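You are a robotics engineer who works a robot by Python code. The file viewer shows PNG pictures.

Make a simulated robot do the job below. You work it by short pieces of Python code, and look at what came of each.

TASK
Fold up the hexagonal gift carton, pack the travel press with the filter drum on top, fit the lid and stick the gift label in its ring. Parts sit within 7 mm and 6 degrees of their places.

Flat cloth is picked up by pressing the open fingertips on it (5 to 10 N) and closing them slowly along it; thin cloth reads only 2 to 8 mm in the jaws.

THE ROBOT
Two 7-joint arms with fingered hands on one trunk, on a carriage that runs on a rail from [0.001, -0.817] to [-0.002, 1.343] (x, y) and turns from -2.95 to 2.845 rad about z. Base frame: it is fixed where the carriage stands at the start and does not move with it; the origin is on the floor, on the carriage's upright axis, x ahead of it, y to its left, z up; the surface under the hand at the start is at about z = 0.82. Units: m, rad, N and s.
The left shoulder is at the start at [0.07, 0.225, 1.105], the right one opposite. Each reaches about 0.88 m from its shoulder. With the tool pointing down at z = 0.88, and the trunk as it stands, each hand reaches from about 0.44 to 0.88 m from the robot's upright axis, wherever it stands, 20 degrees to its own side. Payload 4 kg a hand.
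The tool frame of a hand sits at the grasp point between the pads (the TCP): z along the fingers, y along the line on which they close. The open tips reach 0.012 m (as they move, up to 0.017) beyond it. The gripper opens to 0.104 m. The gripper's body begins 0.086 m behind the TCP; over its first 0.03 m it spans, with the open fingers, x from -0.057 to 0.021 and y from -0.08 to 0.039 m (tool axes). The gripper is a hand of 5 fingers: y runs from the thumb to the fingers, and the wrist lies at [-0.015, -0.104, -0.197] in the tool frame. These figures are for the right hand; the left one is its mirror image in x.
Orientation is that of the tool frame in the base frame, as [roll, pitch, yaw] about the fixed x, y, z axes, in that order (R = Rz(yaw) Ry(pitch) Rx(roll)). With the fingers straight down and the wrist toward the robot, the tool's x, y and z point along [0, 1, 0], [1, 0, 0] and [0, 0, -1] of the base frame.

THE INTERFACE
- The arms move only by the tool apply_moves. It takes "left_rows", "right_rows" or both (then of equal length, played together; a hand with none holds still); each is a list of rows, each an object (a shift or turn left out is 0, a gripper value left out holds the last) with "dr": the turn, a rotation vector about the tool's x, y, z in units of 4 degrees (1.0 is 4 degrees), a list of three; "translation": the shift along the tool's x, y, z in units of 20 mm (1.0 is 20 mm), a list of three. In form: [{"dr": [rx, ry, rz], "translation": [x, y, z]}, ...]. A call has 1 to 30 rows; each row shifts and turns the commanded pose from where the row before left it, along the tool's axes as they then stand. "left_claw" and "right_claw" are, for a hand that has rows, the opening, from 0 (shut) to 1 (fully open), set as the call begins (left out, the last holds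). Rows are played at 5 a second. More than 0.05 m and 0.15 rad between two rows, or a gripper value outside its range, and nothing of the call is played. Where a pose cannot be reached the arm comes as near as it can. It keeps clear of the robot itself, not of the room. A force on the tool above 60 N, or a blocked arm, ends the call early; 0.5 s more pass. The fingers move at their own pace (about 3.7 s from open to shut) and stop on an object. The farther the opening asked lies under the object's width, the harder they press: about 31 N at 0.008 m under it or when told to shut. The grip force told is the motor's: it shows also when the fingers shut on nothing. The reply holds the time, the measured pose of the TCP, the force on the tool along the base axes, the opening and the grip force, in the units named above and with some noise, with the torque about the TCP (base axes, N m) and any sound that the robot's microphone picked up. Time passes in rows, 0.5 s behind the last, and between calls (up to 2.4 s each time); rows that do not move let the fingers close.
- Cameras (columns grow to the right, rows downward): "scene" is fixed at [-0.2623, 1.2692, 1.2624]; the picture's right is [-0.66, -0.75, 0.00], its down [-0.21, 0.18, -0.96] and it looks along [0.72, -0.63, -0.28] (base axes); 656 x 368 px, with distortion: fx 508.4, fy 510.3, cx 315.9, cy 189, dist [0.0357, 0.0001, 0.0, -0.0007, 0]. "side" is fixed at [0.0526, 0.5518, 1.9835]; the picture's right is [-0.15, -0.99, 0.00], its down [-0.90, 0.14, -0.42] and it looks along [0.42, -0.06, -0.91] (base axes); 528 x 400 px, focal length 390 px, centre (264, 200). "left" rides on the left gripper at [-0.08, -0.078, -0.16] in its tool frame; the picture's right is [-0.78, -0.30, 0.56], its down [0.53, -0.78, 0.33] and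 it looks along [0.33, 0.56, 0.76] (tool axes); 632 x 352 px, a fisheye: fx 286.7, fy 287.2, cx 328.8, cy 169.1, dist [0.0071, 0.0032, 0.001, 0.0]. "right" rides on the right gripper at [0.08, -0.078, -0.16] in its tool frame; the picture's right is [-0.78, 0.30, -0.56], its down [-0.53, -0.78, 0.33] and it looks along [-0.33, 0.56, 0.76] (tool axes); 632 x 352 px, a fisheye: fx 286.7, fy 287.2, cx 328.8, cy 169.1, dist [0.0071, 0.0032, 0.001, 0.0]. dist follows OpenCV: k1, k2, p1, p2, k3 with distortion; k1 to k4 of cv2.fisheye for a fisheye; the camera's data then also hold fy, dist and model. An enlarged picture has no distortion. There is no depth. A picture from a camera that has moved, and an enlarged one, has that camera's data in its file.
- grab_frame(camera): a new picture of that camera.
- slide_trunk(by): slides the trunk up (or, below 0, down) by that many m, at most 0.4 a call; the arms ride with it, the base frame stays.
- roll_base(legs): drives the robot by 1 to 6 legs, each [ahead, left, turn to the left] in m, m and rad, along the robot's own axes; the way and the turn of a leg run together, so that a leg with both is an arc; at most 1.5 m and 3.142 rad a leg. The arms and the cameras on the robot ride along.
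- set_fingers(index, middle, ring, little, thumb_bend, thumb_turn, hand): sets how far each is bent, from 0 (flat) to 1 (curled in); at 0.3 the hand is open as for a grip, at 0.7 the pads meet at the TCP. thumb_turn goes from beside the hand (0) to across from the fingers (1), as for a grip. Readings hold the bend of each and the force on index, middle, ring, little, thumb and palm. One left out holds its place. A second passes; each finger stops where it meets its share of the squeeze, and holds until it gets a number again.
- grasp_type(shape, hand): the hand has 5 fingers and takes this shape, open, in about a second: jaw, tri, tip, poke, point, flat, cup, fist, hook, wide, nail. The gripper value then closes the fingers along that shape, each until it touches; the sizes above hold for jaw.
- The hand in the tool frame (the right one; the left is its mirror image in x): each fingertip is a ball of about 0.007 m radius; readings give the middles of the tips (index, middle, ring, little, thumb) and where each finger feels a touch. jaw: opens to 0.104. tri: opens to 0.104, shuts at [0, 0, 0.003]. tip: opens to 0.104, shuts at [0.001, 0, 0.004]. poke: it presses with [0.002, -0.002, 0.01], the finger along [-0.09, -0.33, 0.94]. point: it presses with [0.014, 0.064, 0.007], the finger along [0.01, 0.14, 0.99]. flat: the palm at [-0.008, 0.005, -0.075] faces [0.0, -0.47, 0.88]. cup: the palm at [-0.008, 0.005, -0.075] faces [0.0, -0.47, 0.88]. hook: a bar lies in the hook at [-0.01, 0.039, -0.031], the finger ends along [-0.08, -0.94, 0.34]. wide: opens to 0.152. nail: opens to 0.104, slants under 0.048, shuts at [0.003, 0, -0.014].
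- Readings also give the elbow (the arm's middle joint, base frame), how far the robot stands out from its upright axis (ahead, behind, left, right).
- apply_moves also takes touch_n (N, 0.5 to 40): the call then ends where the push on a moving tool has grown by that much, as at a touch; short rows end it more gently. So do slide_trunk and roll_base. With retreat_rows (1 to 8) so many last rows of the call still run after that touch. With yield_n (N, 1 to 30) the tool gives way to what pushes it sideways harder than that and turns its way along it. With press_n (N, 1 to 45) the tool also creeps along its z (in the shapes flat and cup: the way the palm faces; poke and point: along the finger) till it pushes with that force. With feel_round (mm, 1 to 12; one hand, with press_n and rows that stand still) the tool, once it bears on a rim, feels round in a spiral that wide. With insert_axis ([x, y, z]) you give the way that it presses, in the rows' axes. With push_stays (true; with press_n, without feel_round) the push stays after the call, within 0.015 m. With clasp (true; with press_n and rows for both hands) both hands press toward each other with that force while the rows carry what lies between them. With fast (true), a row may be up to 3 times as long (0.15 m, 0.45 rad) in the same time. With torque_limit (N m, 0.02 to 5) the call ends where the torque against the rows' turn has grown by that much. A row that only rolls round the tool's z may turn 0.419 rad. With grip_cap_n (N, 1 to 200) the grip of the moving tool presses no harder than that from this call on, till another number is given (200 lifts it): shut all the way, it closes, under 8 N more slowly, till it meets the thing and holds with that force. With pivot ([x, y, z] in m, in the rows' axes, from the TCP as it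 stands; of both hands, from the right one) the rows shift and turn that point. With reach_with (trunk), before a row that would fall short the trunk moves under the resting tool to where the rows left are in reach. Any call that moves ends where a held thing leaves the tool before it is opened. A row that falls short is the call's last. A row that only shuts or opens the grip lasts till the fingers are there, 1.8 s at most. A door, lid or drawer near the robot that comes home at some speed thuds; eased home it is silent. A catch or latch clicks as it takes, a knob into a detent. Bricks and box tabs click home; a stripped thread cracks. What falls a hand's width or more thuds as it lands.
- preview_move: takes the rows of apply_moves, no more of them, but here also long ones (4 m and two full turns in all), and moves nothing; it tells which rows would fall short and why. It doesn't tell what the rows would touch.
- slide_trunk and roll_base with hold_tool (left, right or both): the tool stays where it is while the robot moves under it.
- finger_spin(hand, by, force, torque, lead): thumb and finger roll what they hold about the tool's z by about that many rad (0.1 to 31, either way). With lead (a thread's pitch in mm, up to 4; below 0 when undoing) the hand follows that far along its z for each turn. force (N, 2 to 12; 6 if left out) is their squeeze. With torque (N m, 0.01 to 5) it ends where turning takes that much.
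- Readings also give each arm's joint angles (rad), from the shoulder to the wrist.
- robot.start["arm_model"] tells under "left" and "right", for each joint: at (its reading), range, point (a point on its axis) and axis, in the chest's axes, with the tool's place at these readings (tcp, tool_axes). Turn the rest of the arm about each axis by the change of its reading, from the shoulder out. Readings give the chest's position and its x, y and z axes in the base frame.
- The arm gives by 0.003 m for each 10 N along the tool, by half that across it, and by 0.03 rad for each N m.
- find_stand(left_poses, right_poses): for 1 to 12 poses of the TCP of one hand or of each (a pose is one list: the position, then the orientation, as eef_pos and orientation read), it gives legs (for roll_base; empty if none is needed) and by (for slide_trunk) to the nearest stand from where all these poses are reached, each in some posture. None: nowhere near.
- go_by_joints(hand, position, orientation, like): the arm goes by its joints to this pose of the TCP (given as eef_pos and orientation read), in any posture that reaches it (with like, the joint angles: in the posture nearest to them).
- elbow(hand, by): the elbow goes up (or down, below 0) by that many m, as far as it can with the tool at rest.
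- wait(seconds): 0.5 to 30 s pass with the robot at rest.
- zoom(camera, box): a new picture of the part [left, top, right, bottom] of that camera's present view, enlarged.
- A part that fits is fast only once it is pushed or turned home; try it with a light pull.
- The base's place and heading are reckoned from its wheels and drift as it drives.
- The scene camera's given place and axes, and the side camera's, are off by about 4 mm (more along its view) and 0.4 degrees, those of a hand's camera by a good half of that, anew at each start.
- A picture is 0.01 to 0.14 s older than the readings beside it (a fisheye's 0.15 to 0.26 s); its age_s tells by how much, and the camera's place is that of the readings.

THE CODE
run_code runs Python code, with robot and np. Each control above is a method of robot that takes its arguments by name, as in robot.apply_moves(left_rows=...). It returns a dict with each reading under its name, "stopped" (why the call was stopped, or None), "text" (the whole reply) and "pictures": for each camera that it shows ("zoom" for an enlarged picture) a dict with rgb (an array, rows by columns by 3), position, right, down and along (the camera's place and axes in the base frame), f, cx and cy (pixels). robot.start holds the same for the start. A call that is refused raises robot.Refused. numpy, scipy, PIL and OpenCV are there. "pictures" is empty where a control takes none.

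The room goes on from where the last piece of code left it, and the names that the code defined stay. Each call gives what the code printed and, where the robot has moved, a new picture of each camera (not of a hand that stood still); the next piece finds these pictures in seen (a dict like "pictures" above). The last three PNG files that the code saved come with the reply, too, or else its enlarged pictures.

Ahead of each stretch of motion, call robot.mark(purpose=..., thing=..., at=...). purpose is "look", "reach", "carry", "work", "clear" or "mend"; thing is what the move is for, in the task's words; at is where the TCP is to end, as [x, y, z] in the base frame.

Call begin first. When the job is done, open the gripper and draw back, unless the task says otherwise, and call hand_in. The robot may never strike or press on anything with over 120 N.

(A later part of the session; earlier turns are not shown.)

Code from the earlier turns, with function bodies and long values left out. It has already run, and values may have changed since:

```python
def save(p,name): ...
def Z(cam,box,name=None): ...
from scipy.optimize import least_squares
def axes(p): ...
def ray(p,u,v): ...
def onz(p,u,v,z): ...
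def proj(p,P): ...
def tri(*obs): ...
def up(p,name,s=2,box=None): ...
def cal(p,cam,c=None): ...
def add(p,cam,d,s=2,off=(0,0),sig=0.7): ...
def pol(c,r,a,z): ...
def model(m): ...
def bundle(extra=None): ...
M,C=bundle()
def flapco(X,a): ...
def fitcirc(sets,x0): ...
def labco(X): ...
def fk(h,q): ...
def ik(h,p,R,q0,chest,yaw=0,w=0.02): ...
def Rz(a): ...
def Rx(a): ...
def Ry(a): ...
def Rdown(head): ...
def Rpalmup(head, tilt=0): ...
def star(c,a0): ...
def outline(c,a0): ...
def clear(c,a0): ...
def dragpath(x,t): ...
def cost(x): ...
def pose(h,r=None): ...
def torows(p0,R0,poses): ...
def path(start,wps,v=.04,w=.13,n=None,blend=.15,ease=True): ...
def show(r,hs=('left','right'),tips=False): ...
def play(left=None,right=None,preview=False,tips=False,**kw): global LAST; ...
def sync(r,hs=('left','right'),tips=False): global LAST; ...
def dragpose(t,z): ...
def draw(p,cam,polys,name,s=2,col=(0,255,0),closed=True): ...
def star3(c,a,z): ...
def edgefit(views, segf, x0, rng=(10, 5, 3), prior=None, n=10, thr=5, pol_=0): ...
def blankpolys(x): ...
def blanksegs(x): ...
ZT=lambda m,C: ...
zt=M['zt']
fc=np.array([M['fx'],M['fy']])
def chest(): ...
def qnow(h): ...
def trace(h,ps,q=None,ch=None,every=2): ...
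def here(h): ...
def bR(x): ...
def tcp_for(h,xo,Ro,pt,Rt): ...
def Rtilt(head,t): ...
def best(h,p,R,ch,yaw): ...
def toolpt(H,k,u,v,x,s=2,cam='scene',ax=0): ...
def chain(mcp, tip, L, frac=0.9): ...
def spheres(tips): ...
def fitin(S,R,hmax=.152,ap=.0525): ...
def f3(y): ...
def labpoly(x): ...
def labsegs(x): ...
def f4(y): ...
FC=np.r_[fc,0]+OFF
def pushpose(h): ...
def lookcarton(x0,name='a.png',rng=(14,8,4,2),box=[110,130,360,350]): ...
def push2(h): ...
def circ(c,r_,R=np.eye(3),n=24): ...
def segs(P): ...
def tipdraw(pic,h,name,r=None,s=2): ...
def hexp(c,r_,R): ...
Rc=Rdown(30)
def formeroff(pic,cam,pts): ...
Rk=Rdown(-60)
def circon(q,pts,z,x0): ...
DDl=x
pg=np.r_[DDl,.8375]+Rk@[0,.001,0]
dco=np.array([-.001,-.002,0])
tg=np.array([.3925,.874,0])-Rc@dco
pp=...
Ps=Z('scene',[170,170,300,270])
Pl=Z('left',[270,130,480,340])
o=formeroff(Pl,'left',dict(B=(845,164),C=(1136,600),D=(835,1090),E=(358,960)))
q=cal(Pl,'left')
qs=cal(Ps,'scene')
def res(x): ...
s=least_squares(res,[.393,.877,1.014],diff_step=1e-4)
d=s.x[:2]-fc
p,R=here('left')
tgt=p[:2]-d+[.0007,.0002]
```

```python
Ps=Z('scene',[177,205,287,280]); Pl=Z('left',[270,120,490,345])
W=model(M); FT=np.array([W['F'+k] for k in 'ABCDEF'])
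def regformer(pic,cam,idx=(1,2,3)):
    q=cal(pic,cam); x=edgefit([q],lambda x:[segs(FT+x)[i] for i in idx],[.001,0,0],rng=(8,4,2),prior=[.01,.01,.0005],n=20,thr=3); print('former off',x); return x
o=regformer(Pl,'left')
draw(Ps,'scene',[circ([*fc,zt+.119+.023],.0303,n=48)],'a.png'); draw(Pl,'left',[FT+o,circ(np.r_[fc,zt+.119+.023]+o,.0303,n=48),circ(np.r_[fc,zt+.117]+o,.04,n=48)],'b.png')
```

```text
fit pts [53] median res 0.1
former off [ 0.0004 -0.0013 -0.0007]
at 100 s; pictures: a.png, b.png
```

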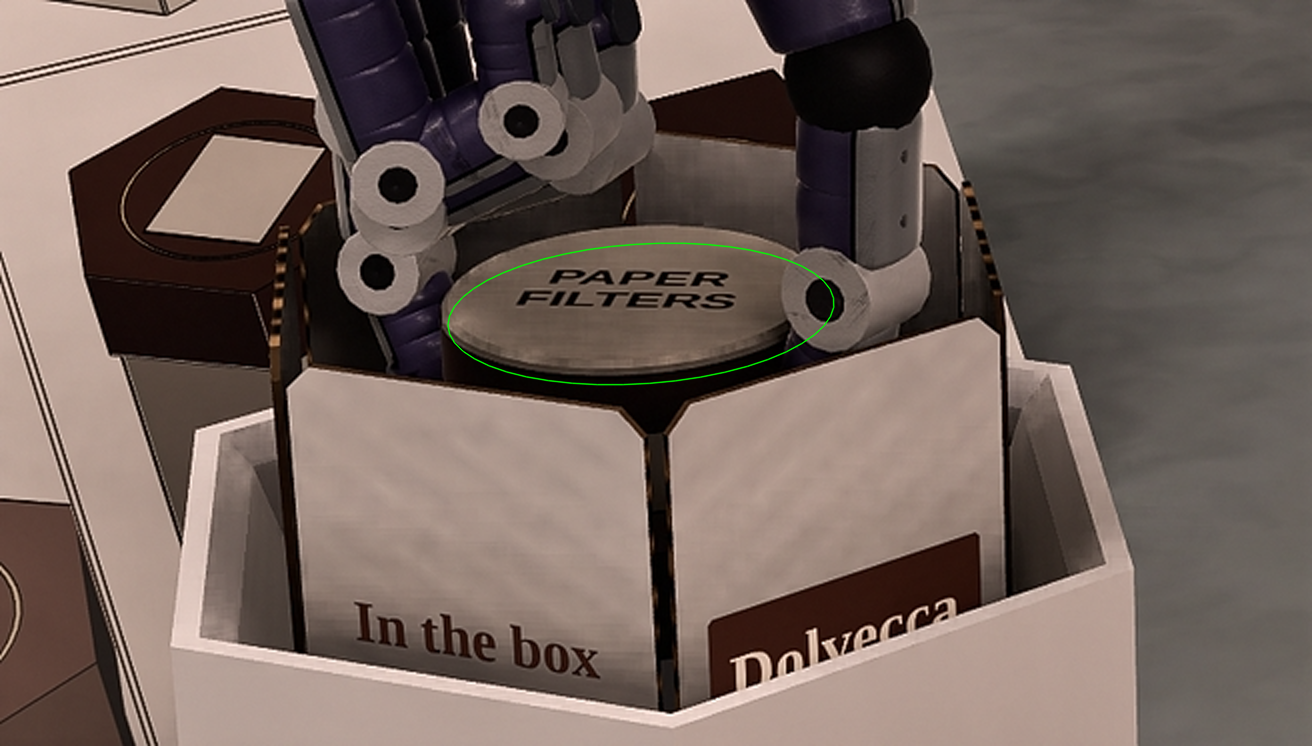

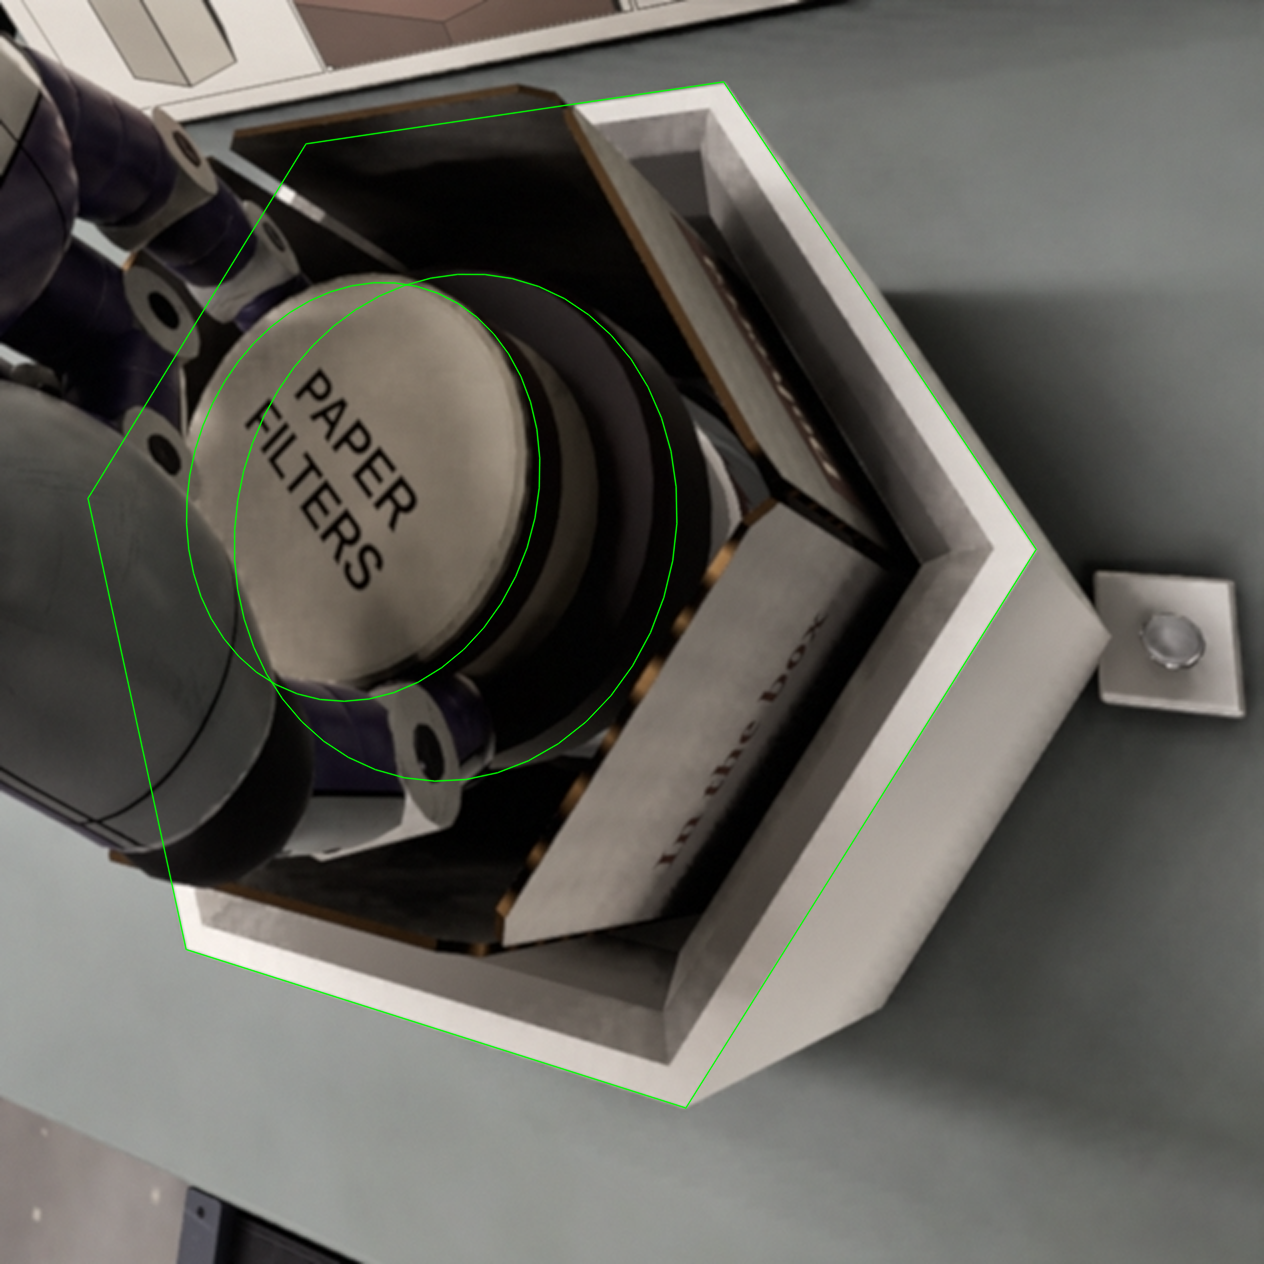

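```python
robot.mark(purpose='clear',thing='filter drum',at=[float(FC[0]),float(FC[1]),1.01])
p,R=here('left')
r=play(left=[(p+[0,0,z_],R) for z_ in (0,0,0,0,.003,.014,.032,.048,.056)],left_claw=0.70,tips=True)
LD=np.array([M['lx'],M['ly'],zt+M['lh']])+[.0005,.002,0]; Rk=Rdown(M['la'])
robot.mark(purpose='reach',thing='lid',at=[float(LD[0]),float(LD[1]),float(LD[2]-.008)])
r=robot.grasp_type(shape='wide',hand='left'); sync(r,['left'],tips=True)
pp=path(here('left'),[([.42,.76,1.02],Rdown(22)),([.47,.45,.99],Rdown(0)),(LD+[-.005,.06,.075],Rk),(LD+[0,0,.035]-Rk@[.004,0,0],Rk)],v=.042)
q=trace('left',pp,every=3); trace('left',[(LD+[0,0,-.01]-Rk@[.004,0,0],Rk)],q=q); play(left=pp+[(LD+[0,0,-.01]-Rk@[.004,0,0],Rk)],preview=True)
Z('scene',[160,130,310,290],'a.png'); Z('left',[260,120,490,350],'b.png')
```

```text
left 9 rows; off by [-0.0006  0.0005  0.0008] 0.0037
t 103.4 stopped None | chest axes: [[1.0, 0.0007, 0.0], [-0.0007, 1.0, 0.0001], [0.0, -0.0001, 1.0]]
   left joints allow a turn about the tool's z of [0.0, 0.0]
  left [0.3923 0.8796 1.0119] [ 3.136 -0.002  2.1  ] F [0.4, 0.0, 0.3] T [-0.03, 0.0, 0.03] open 0.0722 grip 0.2 ff [0.0, 0.0, 0.1, 0.1, 0.0, 0.0]
     q [0.183, 1.792, -0.958, 1.496, 1.426, -0.236, 0.642] elbow [0.0706, 0.7363, 1.4156]
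     tips [[0.0003, 0.0434, 0.0045], [0.009, -0.0035, -0.0477], [0.025, -0.0073, -0.0553], [0.0361, -0.0088, -0.0614], [0.001, -0.0444, 0.0026]] bend [0.42, 0.93, 0.95, 0.96, 0.42, 1.0]
  chest [0.0001, 0.1789, 1.3549] [0.0009, 0.1807, -0.004]
t 104.3 stopped None | chest axes: [[1.0, 0.0007, 0.0], [-0.0007, 1.0, 0.0], [0.0, 0.0, 1.0]]
  left [0.3923 0.8782 1.0113] [ 3.138 -0.001  2.099] F [0.5, -0.7, 1.0] T [-0.01, -0.03, 0.01] open 0.1506 grip 0.1 ff [0.0, 0.0, 0.0, 0.1, 0.0, 0.0]
     q [0.183, 1.791, -0.958, 1.496, 1.428, -0.234, 0.641] elbow [0.072, 0.7387, 1.4113]
     tips [[-0.0063, 0.0828, -0.0145], [0.0109, 0.0806, -0.0118], [0.0284, 0.0739, -0.0113], [0.047, 0.0676, -0.027], [0.0021, -0.0844, -0.0144]] bend [0.15, 0.17, 0.2, 0.17, 0.0, 1.0]
  chest [0.0001, 0.179, 1.3549] [0.0009, 0.1807, -0.004]
0 tcp [0.396 0.861 1.013] q [ 0.22  1.8  -0.97  1.56  1.29 -0.25  0.77] err 0.0 elb [0.07 0.74 1.42] wr [0.33 0.84 1.17] cam [0.37 0.75 1.17]
3 tcp [0.422 0.742 1.016] q [ 0.37  1.76 -1.    1.86  0.84 -0.46  1.12] err 0.0 elb [0.06 0.74 1.4 ] wr [0.35 0.73 1.17] cam [0.38 0.64 1.18]
6 tcp [0.442 0.623 1.007] q [ 0.42  1.6  -0.95  2.07  0.65 -0.72  1.18] err 0.0 elb [0.08 0.74 1.35] wr [0.37 0.62 1.16] cam [0.38 0.53 1.17]
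9 tcp [0.461 0.503 0.995] q [ 0.5   1.3  -0.95  2.16  0.54 -1.01  1.12] err 0.0 elb [0.13 0.73 1.27] wr [0.39 0.51 1.15] cam [0.39 0.42 1.15]
12 tcp [0.468 0.384 0.978] q [ 0.57  0.96 -1.04  2.17  0.39 -1.25  1.1 ] err 0.0 elb [0.19 0.67 1.19] wr [0.4  0.4  1.13] cam [0.39 0.31 1.14]
15 tcp [0.466 0.264 0.958] q [ 0.62  0.62 -1.16  2.07  0.24 -1.41  1.11] err 0.0 elb [0.24 0.59 1.13] wr [0.4  0.29 1.11] cam [0.38 0.19 1.12]
18 tcp [0.463 0.145 0.936] q [ 0.65  0.3  -1.27  1.85  0.14 -1.44  1.11] err 0.0 elb [0.28 0.49 1.1 ] wr [0.4  0.17 1.09] cam [0.37 0.08 1.1 ]
21 tcp [0.464 0.033 0.895] q [ 0.66 -0.   -1.35  1.47  0.06 -1.34  1.14] err 0.0 elb [0.28 0.38 1.09] wr [0.4  0.07 1.05] cam [ 0.37 -0.02  1.06]
22 tcp [0.465 0.019 0.887] q [ 0.66 -0.05 -1.36  1.41  0.05 -1.31  1.15] err 0.0 elb [0.28 0.37 1.09] wr [0.4  0.05 1.04] cam [ 0.37 -0.04  1.05]
0 tcp [0.465 0.019 0.842] q [ 0.62 -0.06 -1.39  1.28  0.01 -1.19  1.18] err 0.0 elb [0.27 0.36 1.08] wr [0.4  0.05 0.99] cam [ 0.37 -0.04  1.  ]
every row is in reach
left fingertips at the last pose, as now bent (base frame): [[0.541, -0.008, 0.857], [0.544, 0.009, 0.855], [0.542, 0.028, 0.855], [0.541, 0.047, 0.871], [0.384, 0.042, 0.857]]
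at 104 s; pictures: scene, left, side, a.png, b.png
```

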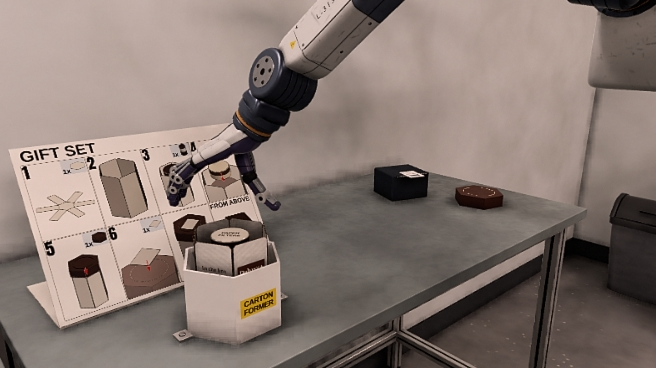

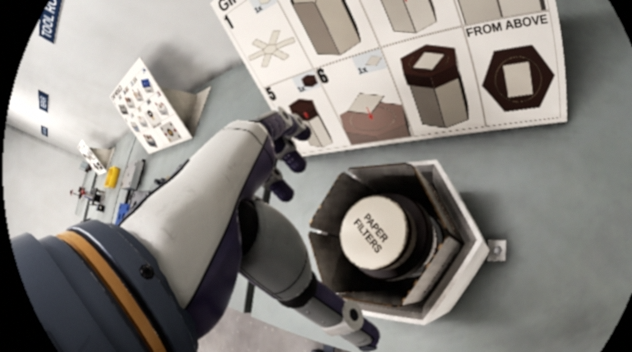

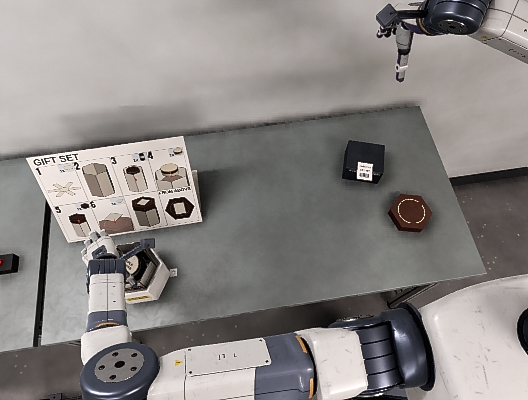

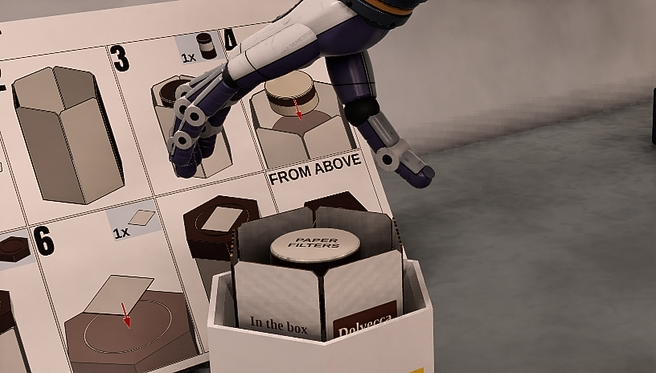

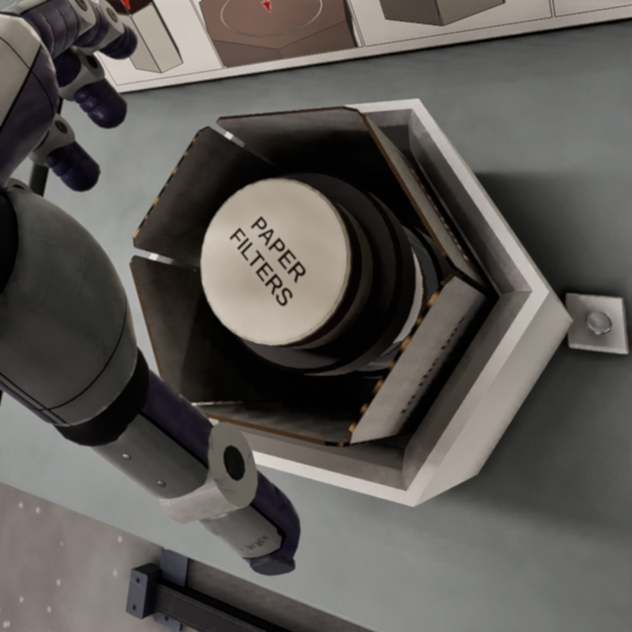

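```python
r=play(left=pp,left_claw=0.86,tips=True)
Dl=Z('left',[255,110,485,345])
def lidpolys(x):
    R=bR(x); return [hexp(x[:3],M['lr'],R),hexp(x[:3]-R[:,2]*M['lh'],M['lr'],R),circ(x[:3],.0414,R,48)]
XD=np.r_[LD,M['la'],0,0]
draw(Dl,'left',lidpolys(XD),'a.png')
Cd=Z('side',[88,234,176,300]); Cs=Z('scene',[177,212,287,285]); draw(Cd,'side',[circ([*fc,zt+.1172],.04,n=48),circ([*fc,zt+.1435],.0303,n=48),hexp([*fc,zt+.1507],.0555/.866,Rz(M['fa']))],'b.png')
Z('scene',[425,150,535,215],'c.png')
```

```text
left 23 rows; off by [-0.0021 -0.0004  0.0019] 0.0046
t 109.4 stopped None | chest axes: [[1.0, 0.0008, -0.0002], [-0.0008, 1.0, -0.0003], [0.0002, 0.0003, 1.0]]
   left joints allow a turn about the tool's z of [2.269, -0.349]
  left [0.4631 0.0189 0.8885] [-3.139  0.     1.313] F [0.3, -0.2, 0.6] T [-0.04, 0.0, 0.01] open 0.1315 grip 0.0 ff [0.0, 0.1, 0.0, 0.0, 0.0, 0.0]
     q [0.66, -0.047, -1.358, 1.412, 0.056, -1.316, 1.143] elbow [0.2828, 0.3688, 1.0878]
     tips [[-0.0052, 0.0703, -0.0056], [0.0125, 0.0717, -0.0057], [0.0263, 0.0725, -0.0078], [0.0429, 0.0679, -0.0284], [0.0, -0.0725, -0.0063]] bend [0.23, 0.23, 0.21, 0.14, 0.0, 1.0]
  chest [0.0003, 0.1793, 1.3544] [0.0009, 0.1808, -0.004]
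at 109 s; pictures: scene, left, side, a.png, b.png, c.png
```

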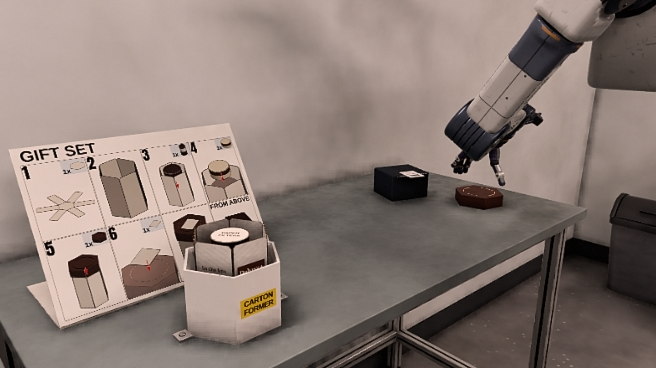

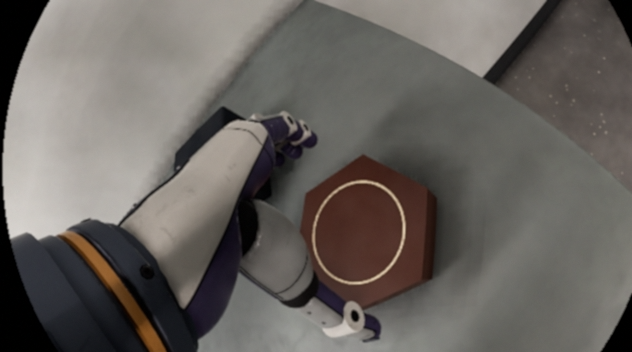

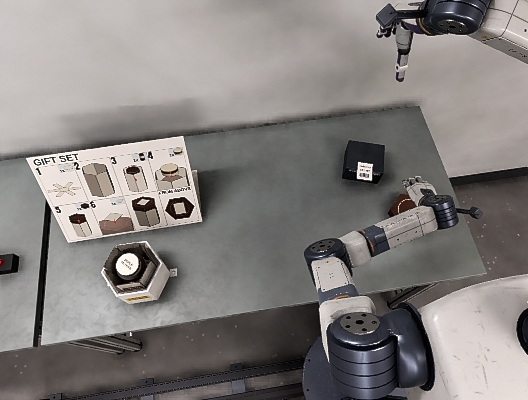

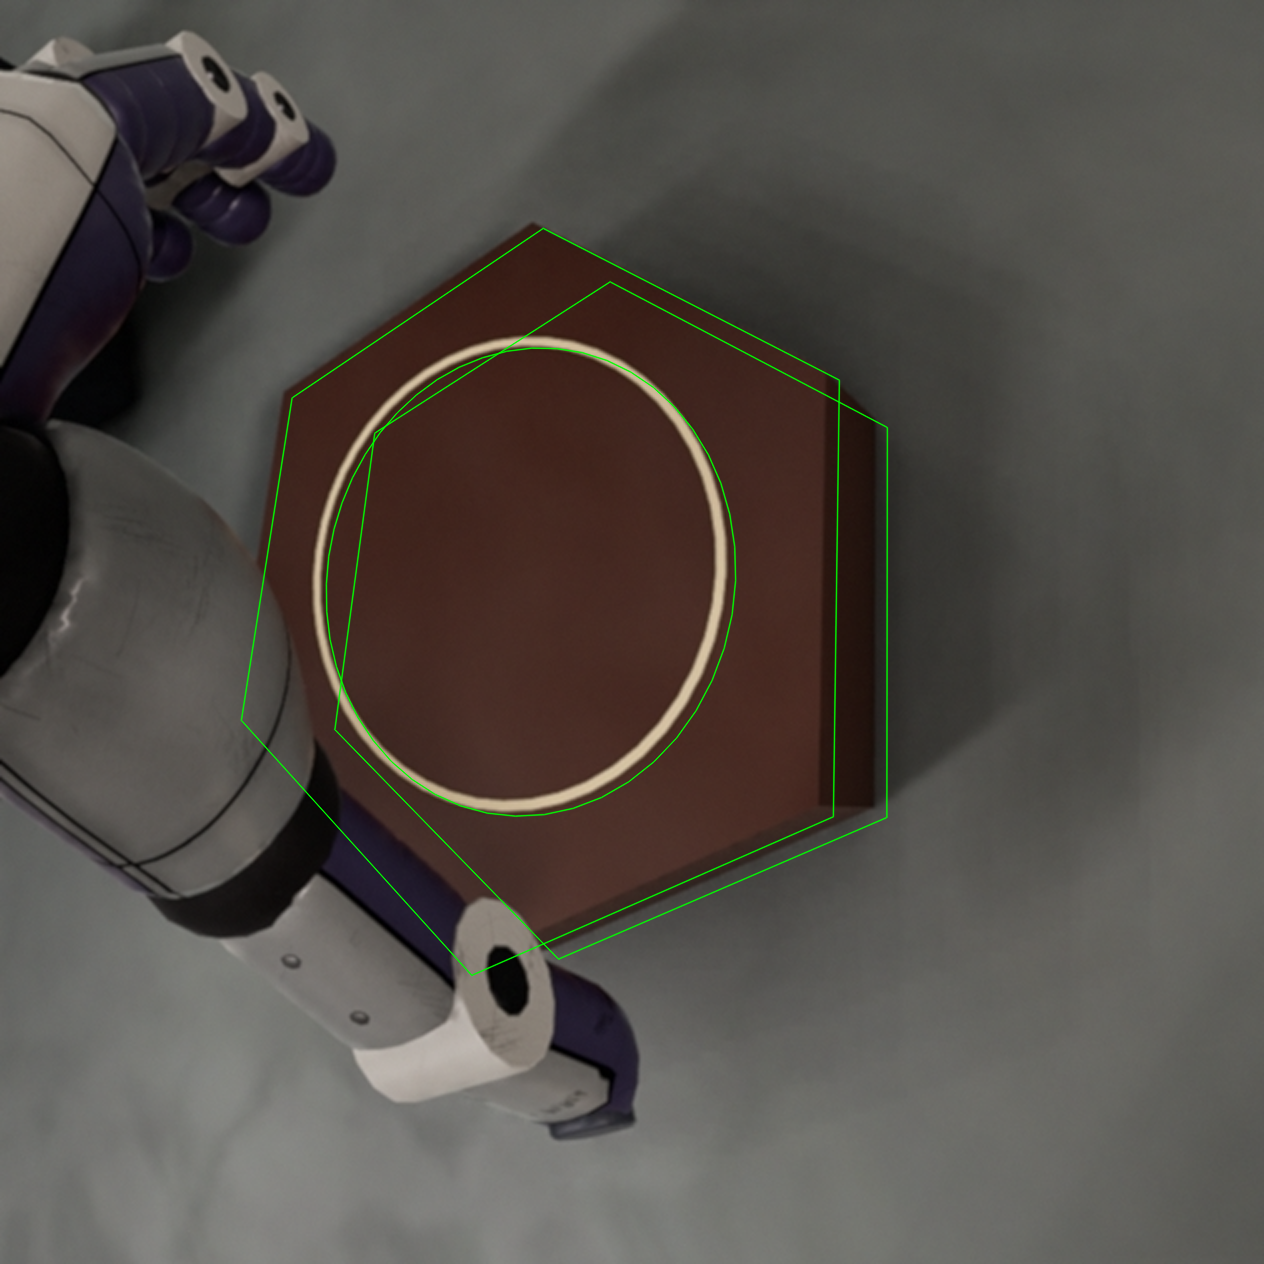

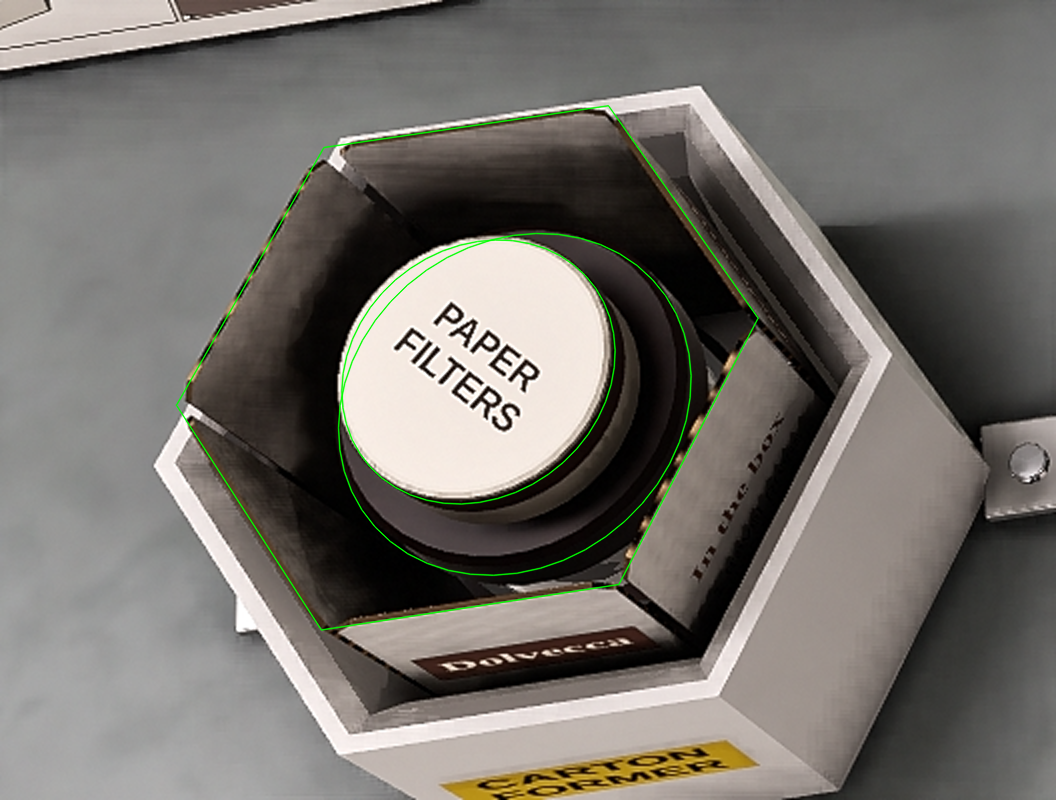

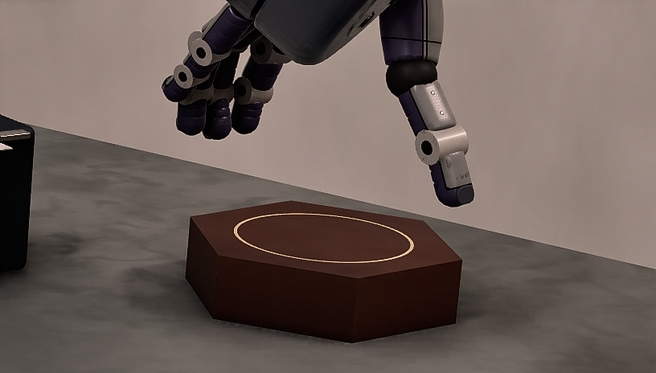

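```python
q=cal(Dl,'left')
def res(y):
    x=XD.copy(); x[[0,1,3]]=y; T,B,_=lidpolys(x)
    return np.concatenate([proj(q,P)[0]-np.array(uv)/2 for P,uv in [(T[5],(533,222)),(T[4],(827,375)),(T[3],(820,804)),(T[0],(283,393)),(B[4],(876,421)),(B[3],(875,806))]])
s=least_squares(res,XD[[0,1,3]]); print(s.x,s.x-XD[[0,1,3]],np.abs(s.fun).max()); assert np.abs(s.fun).max()<4
XD[[0,1,3]]=s.x; Rk=Rdown(XD[3])
pg=np.r_[XD[:2],.8405]-Rk@[.004,0,0]
r=play(left=path(here('left'),[(pg+[0,0,.004],Rk)],v=.012))
r=play(left=path(here('left'),[(pg,Rk)],n=2,ease=False)+[(pg,Rk)]*4,left_claw=0.62,grip_cap_n=14,tips=True)
Z('left',[245,100,485,345],'a.png'); Z('scene',[425,150,535,215],'c.png')
```

```text
[  0.4686   0.0238 -14.433 ] [0.0023 0.0006 0.1222] 1.2078566887497573
left 5 rows; off by [ 0.0012  0.0007 -0.0005] 0.0072
t 110.6 stopped None | chest axes: [[1.0, 0.0008, -0.0001], [-0.0008, 1.0, 0.0], [0.0001, 0.0, 1.0]]
   left joints allow a turn about the tool's z of [1.047, -0.349]
  left [0.4688 0.0206 0.844 ] [3.137 0.002 1.324] F [0.2, 0.4, 0.4] T [-0.02, 0.03, 0.02] open 0.1315 grip 0.0 ff [0.0, 0.1, 0.1, 0.1, 0.0, 0.0]
     q [0.714, -0.052, -1.506, 1.278, 0.093, -1.185, 1.286] elbow [0.2936, 0.3656, 1.1014]
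  chest [0.0002, 0.179, 1.3549] [0.0009, 0.1807, -0.004]
left 6 rows; off by [-0.001  -0.0021  0.0021] 0.0057
t 111.9 stopped None | chest axes: [[1.0, 0.0007, 0.0005], [-0.0007, 1.0, -0.0002], [-0.0005, 0.0002, 1.0]]
   left_mean force [-0.44, 0.57, 3.91]
   left_touch [[-0.0066, 0.0585, -0.008], [0.0107, 0.0585, 0.0015], [0.0281, 0.058, -0.0026], None, [0.0004, -0.0574, -0.0072]]
   right_mean force [0.2, -0.07, 0.3]
   left joints allow a turn about the tool's z of [1.047, -0.349]
  left [0.4666 0.0178 0.8426] [-3.138  0.002  1.315] F [-0.4, 0.7, 4.9] T [0.02, 0.12, -0.01] open 0.109 grip 14.1 ff [9.1, 4.5, 2.8, 0.0, 17.0, 0.0]
     q [0.714, -0.058, -1.504, 1.272, 0.101, -1.182, 1.274] elbow [0.2933, 0.3659, 1.1011]
     tips [[-0.0062, 0.064, 0.0001], [0.0111, 0.0632, 0.0023], [0.0282, 0.063, -0.0008], [0.042, 0.0544, -0.0183], [-0.0004, -0.0645, 0.0002]] bend [0.27, 0.28, 0.28, 0.33, 0.23, 0.97]
  chest [-0.0006, 0.1791, 1.3553] [0.0009, 0.1807, -0.004]
at 112 s; pictures: scene, left, side, a.png, c.png
```

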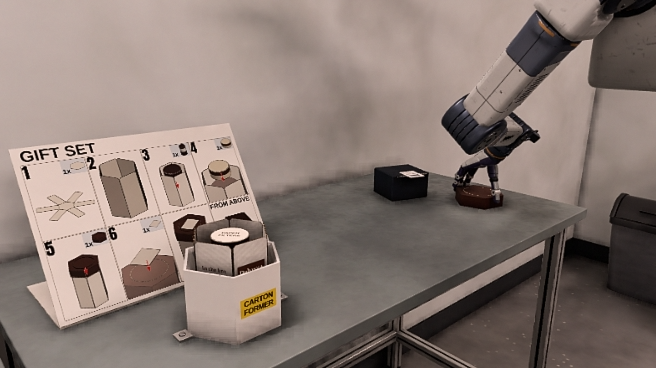

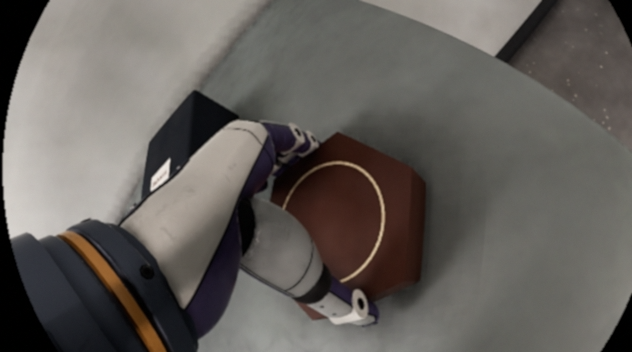

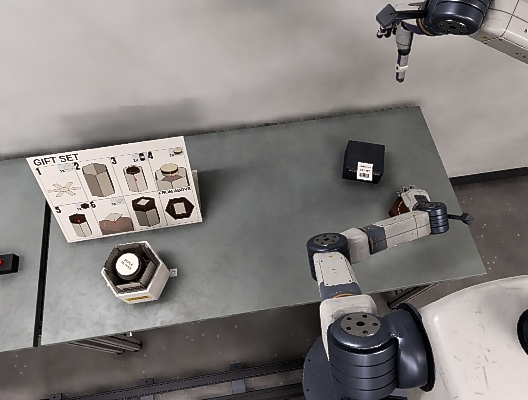

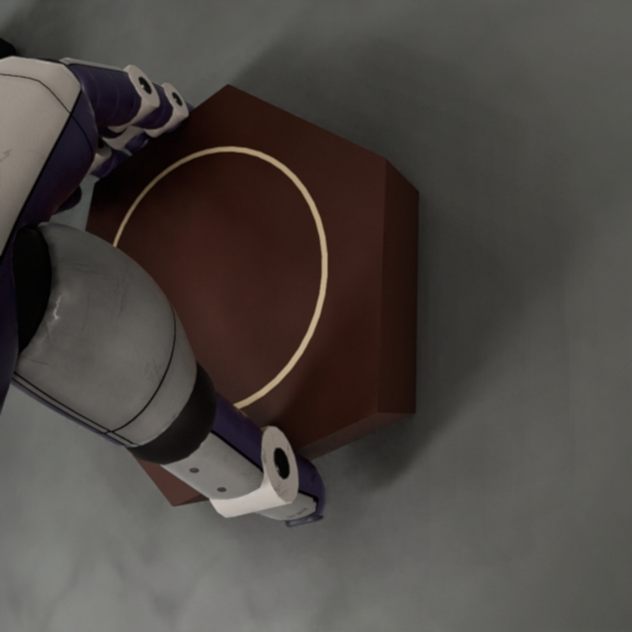

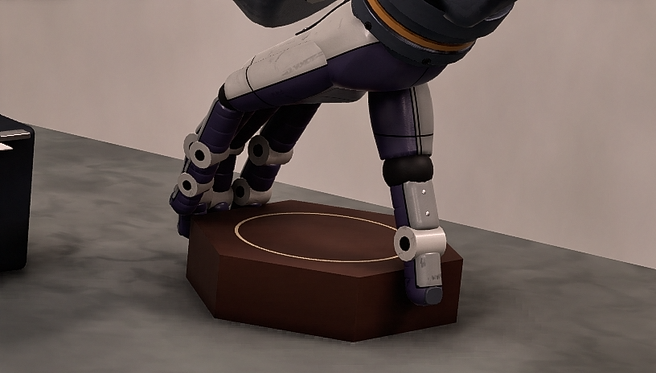

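```python
robot.mark(purpose='carry',thing='lid onto the gift carton',at=[float(FC[0]),float(FC[1]),0.964])
p,R=here('left')
r=play(left=path((p,R),[(p+[0,0,.016],R)],n=4),tips=True)
Rl=Rdown(60)
if r['stopped'] is None and r['left_opening']>.10 and r['left_finger forces'][4]>8:
    p,R=here('left')
    pp=path((p,R),[(p+[-.005,.02,.06],R),([.46,.2,.98],Rdown(-5)),([.47,.48,1.03],Rdown(22)),([.42,.76,1.04],Rdown(52)),(FC+[0,0,1.018]-Rl@[.006,0,0],Rl)],v=.036)
    trace('left',pp,every=4); rr=play(left=pp,preview=True)
    if 'every row is in reach' in rr['text']: r=play(left=pp,tips=True)
Ps=Z('scene',[170,180,300,275]); Pl=Z('left',[240,100,490,350]); up(Ps,'a.png'); up(Pl,'b.png')
```

```text
left 4 rows; off by [ 0.0001  0.0011 -0.002 ] 0.0022
t 113.1 stopped None | chest axes: [[1.0, 0.0007, -0.0001], [-0.0007, 1.0, 0.0], [0.0001, 0.0, 1.0]]
   left_touch [[-0.0074, 0.0578, -0.0075], [0.0113, 0.0584, 0.0023], [0.0278, 0.0578, -0.0032], None, [-0.0008, -0.0575, -0.0064]]
   left joints allow a turn about the tool's z of [1.047, -0.349]
  left [0.4667 0.0189 0.8566] [-3.138  0.     1.316] F [-0.5, -0.3, -0.7] T [-0.01, 0.03, 0.03] open 0.1099 grip 14.2 ff [9.7, 4.6, 2.4, 0.0, 16.5, 0.1]
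     q [0.724, -0.047, -1.492, 1.318, 0.112, -1.222, 1.262] elbow [0.2955, 0.3676, 1.1031]
     tips [[-0.0062, 0.064, 0.0001], [0.0111, 0.0632, 0.0023], [0.0269, 0.0626, -0.0018], [0.042, 0.0544, -0.0183], [0.0005, -0.0641, 0.0008]] bend [0.28, 0.28, 0.28, 0.33, 0.36, 0.97]
  chest [0.001, 0.1784, 1.3539] [0.0009, 0.1807, -0.004]
0 tcp [0.465 0.024 0.872] q [ 0.74 -0.02 -1.48  1.39  0.13 -1.27  1.26] err 0.0 elb [0.3  0.38 1.1 ] wr [0.4  0.06 1.03] cam [ 0.37 -0.03  1.03]
4 tcp [0.461 0.127 0.951] q [ 0.78  0.27 -1.38  1.84  0.2  -1.51  1.26] err 0.0 elb [0.31 0.47 1.12] wr [0.39 0.15 1.1 ] cam [0.37 0.06 1.11]
8 tcp [0.462 0.263 0.991] q [ 0.76  0.61 -1.25  2.13  0.29 -1.59  1.32] err 0.0 elb [0.27 0.58 1.15] wr [0.39 0.28 1.14] cam [0.39 0.18 1.15]
12 tcp [0.467 0.403 1.016] q [ 0.72  0.98 -1.1   2.24  0.42 -1.51  1.39] err 0.0 elb [0.21 0.67 1.2 ] wr [0.39 0.4  1.17] cam [0.41 0.31 1.18]
16 tcp [0.458 0.544 1.032] q [ 0.65  1.34 -1.01  2.22  0.56 -1.32  1.49] err 0.0 elb [0.14 0.73 1.29] wr [0.39 0.52 1.19] cam [0.43 0.44 1.19]
20 tcp [0.434 0.684 1.037] q [ 0.61  1.62 -1.03  2.07  0.69 -1.07  1.57] err 0.0 elb [0.08 0.74 1.36] wr [0.37 0.65 1.19] cam [0.43 0.57 1.2 ]
24 tcp [0.407 0.823 1.028] q [ 0.57  1.72 -1.1   1.76  0.83 -0.85  1.52] err 0.0 elb [0.06 0.74 1.39] wr [0.36 0.77 1.18] cam [0.43 0.71 1.19]
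26 tcp [0.398 0.87  1.018] q [ 0.56  1.71 -1.12  1.62  0.9  -0.77  1.47] err 0.0 elb [0.06 0.74 1.38] wr [0.35 0.82 1.17] cam [0.43 0.76 1.18]
every row is in reach
left fingertips at the last pose, as now bent (base frame): [[0.435, 0.923, 1.018], [0.42, 0.931, 1.016], [0.406, 0.939, 1.02], [0.389, 0.939, 1.036], [0.366, 0.815, 1.018]]
left 27 rows; off by [0.0003 0.0006 0.0001] 0.0071
t 119.0 stopped None | chest axes: [[1.0, 0.0007, 0.0], [-0.0007, 1.0, 0.0], [0.0, 0.0, 1.0]]
   left_touch [[-0.0058, 0.0566, -0.0081], [0.011, 0.057, 0.0013], [0.0265, 0.0561, -0.0024], None, [0.0003, -0.0581, -0.0064]]
   left joints allow a turn about the tool's z of [0.349, -2.269]
  left [0.3979 0.8711 1.0181] [-3.141  0.005  2.613] F [0.0, 0.1, 0.4] T [-0.02, -0.01, -0.01] open 0.1106 grip 13.6 ff [8.4, 4.1, 2.2, 0.0, 14.7, 0.0]
     q [0.468, 1.71, -1.047, 1.611, 0.901, -0.747, 1.477] elbow [0.064, 0.743, 1.387]
     tips [[-0.0063, 0.0628, 0.0003], [0.0102, 0.062, 0.0019], [0.0272, 0.0625, -0.0006], [0.042, 0.0544, -0.0183], [0.0001, -0.0649, -0.0009]] bend [0.29, 0.28, 0.28, 0.33, 0.36, 0.97]
  chest [0.0009, 0.1785, 1.3544] [0.0009, 0.1807, -0.004]
at 119 s; pictures: scene, left, side, a.png, b.png
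```

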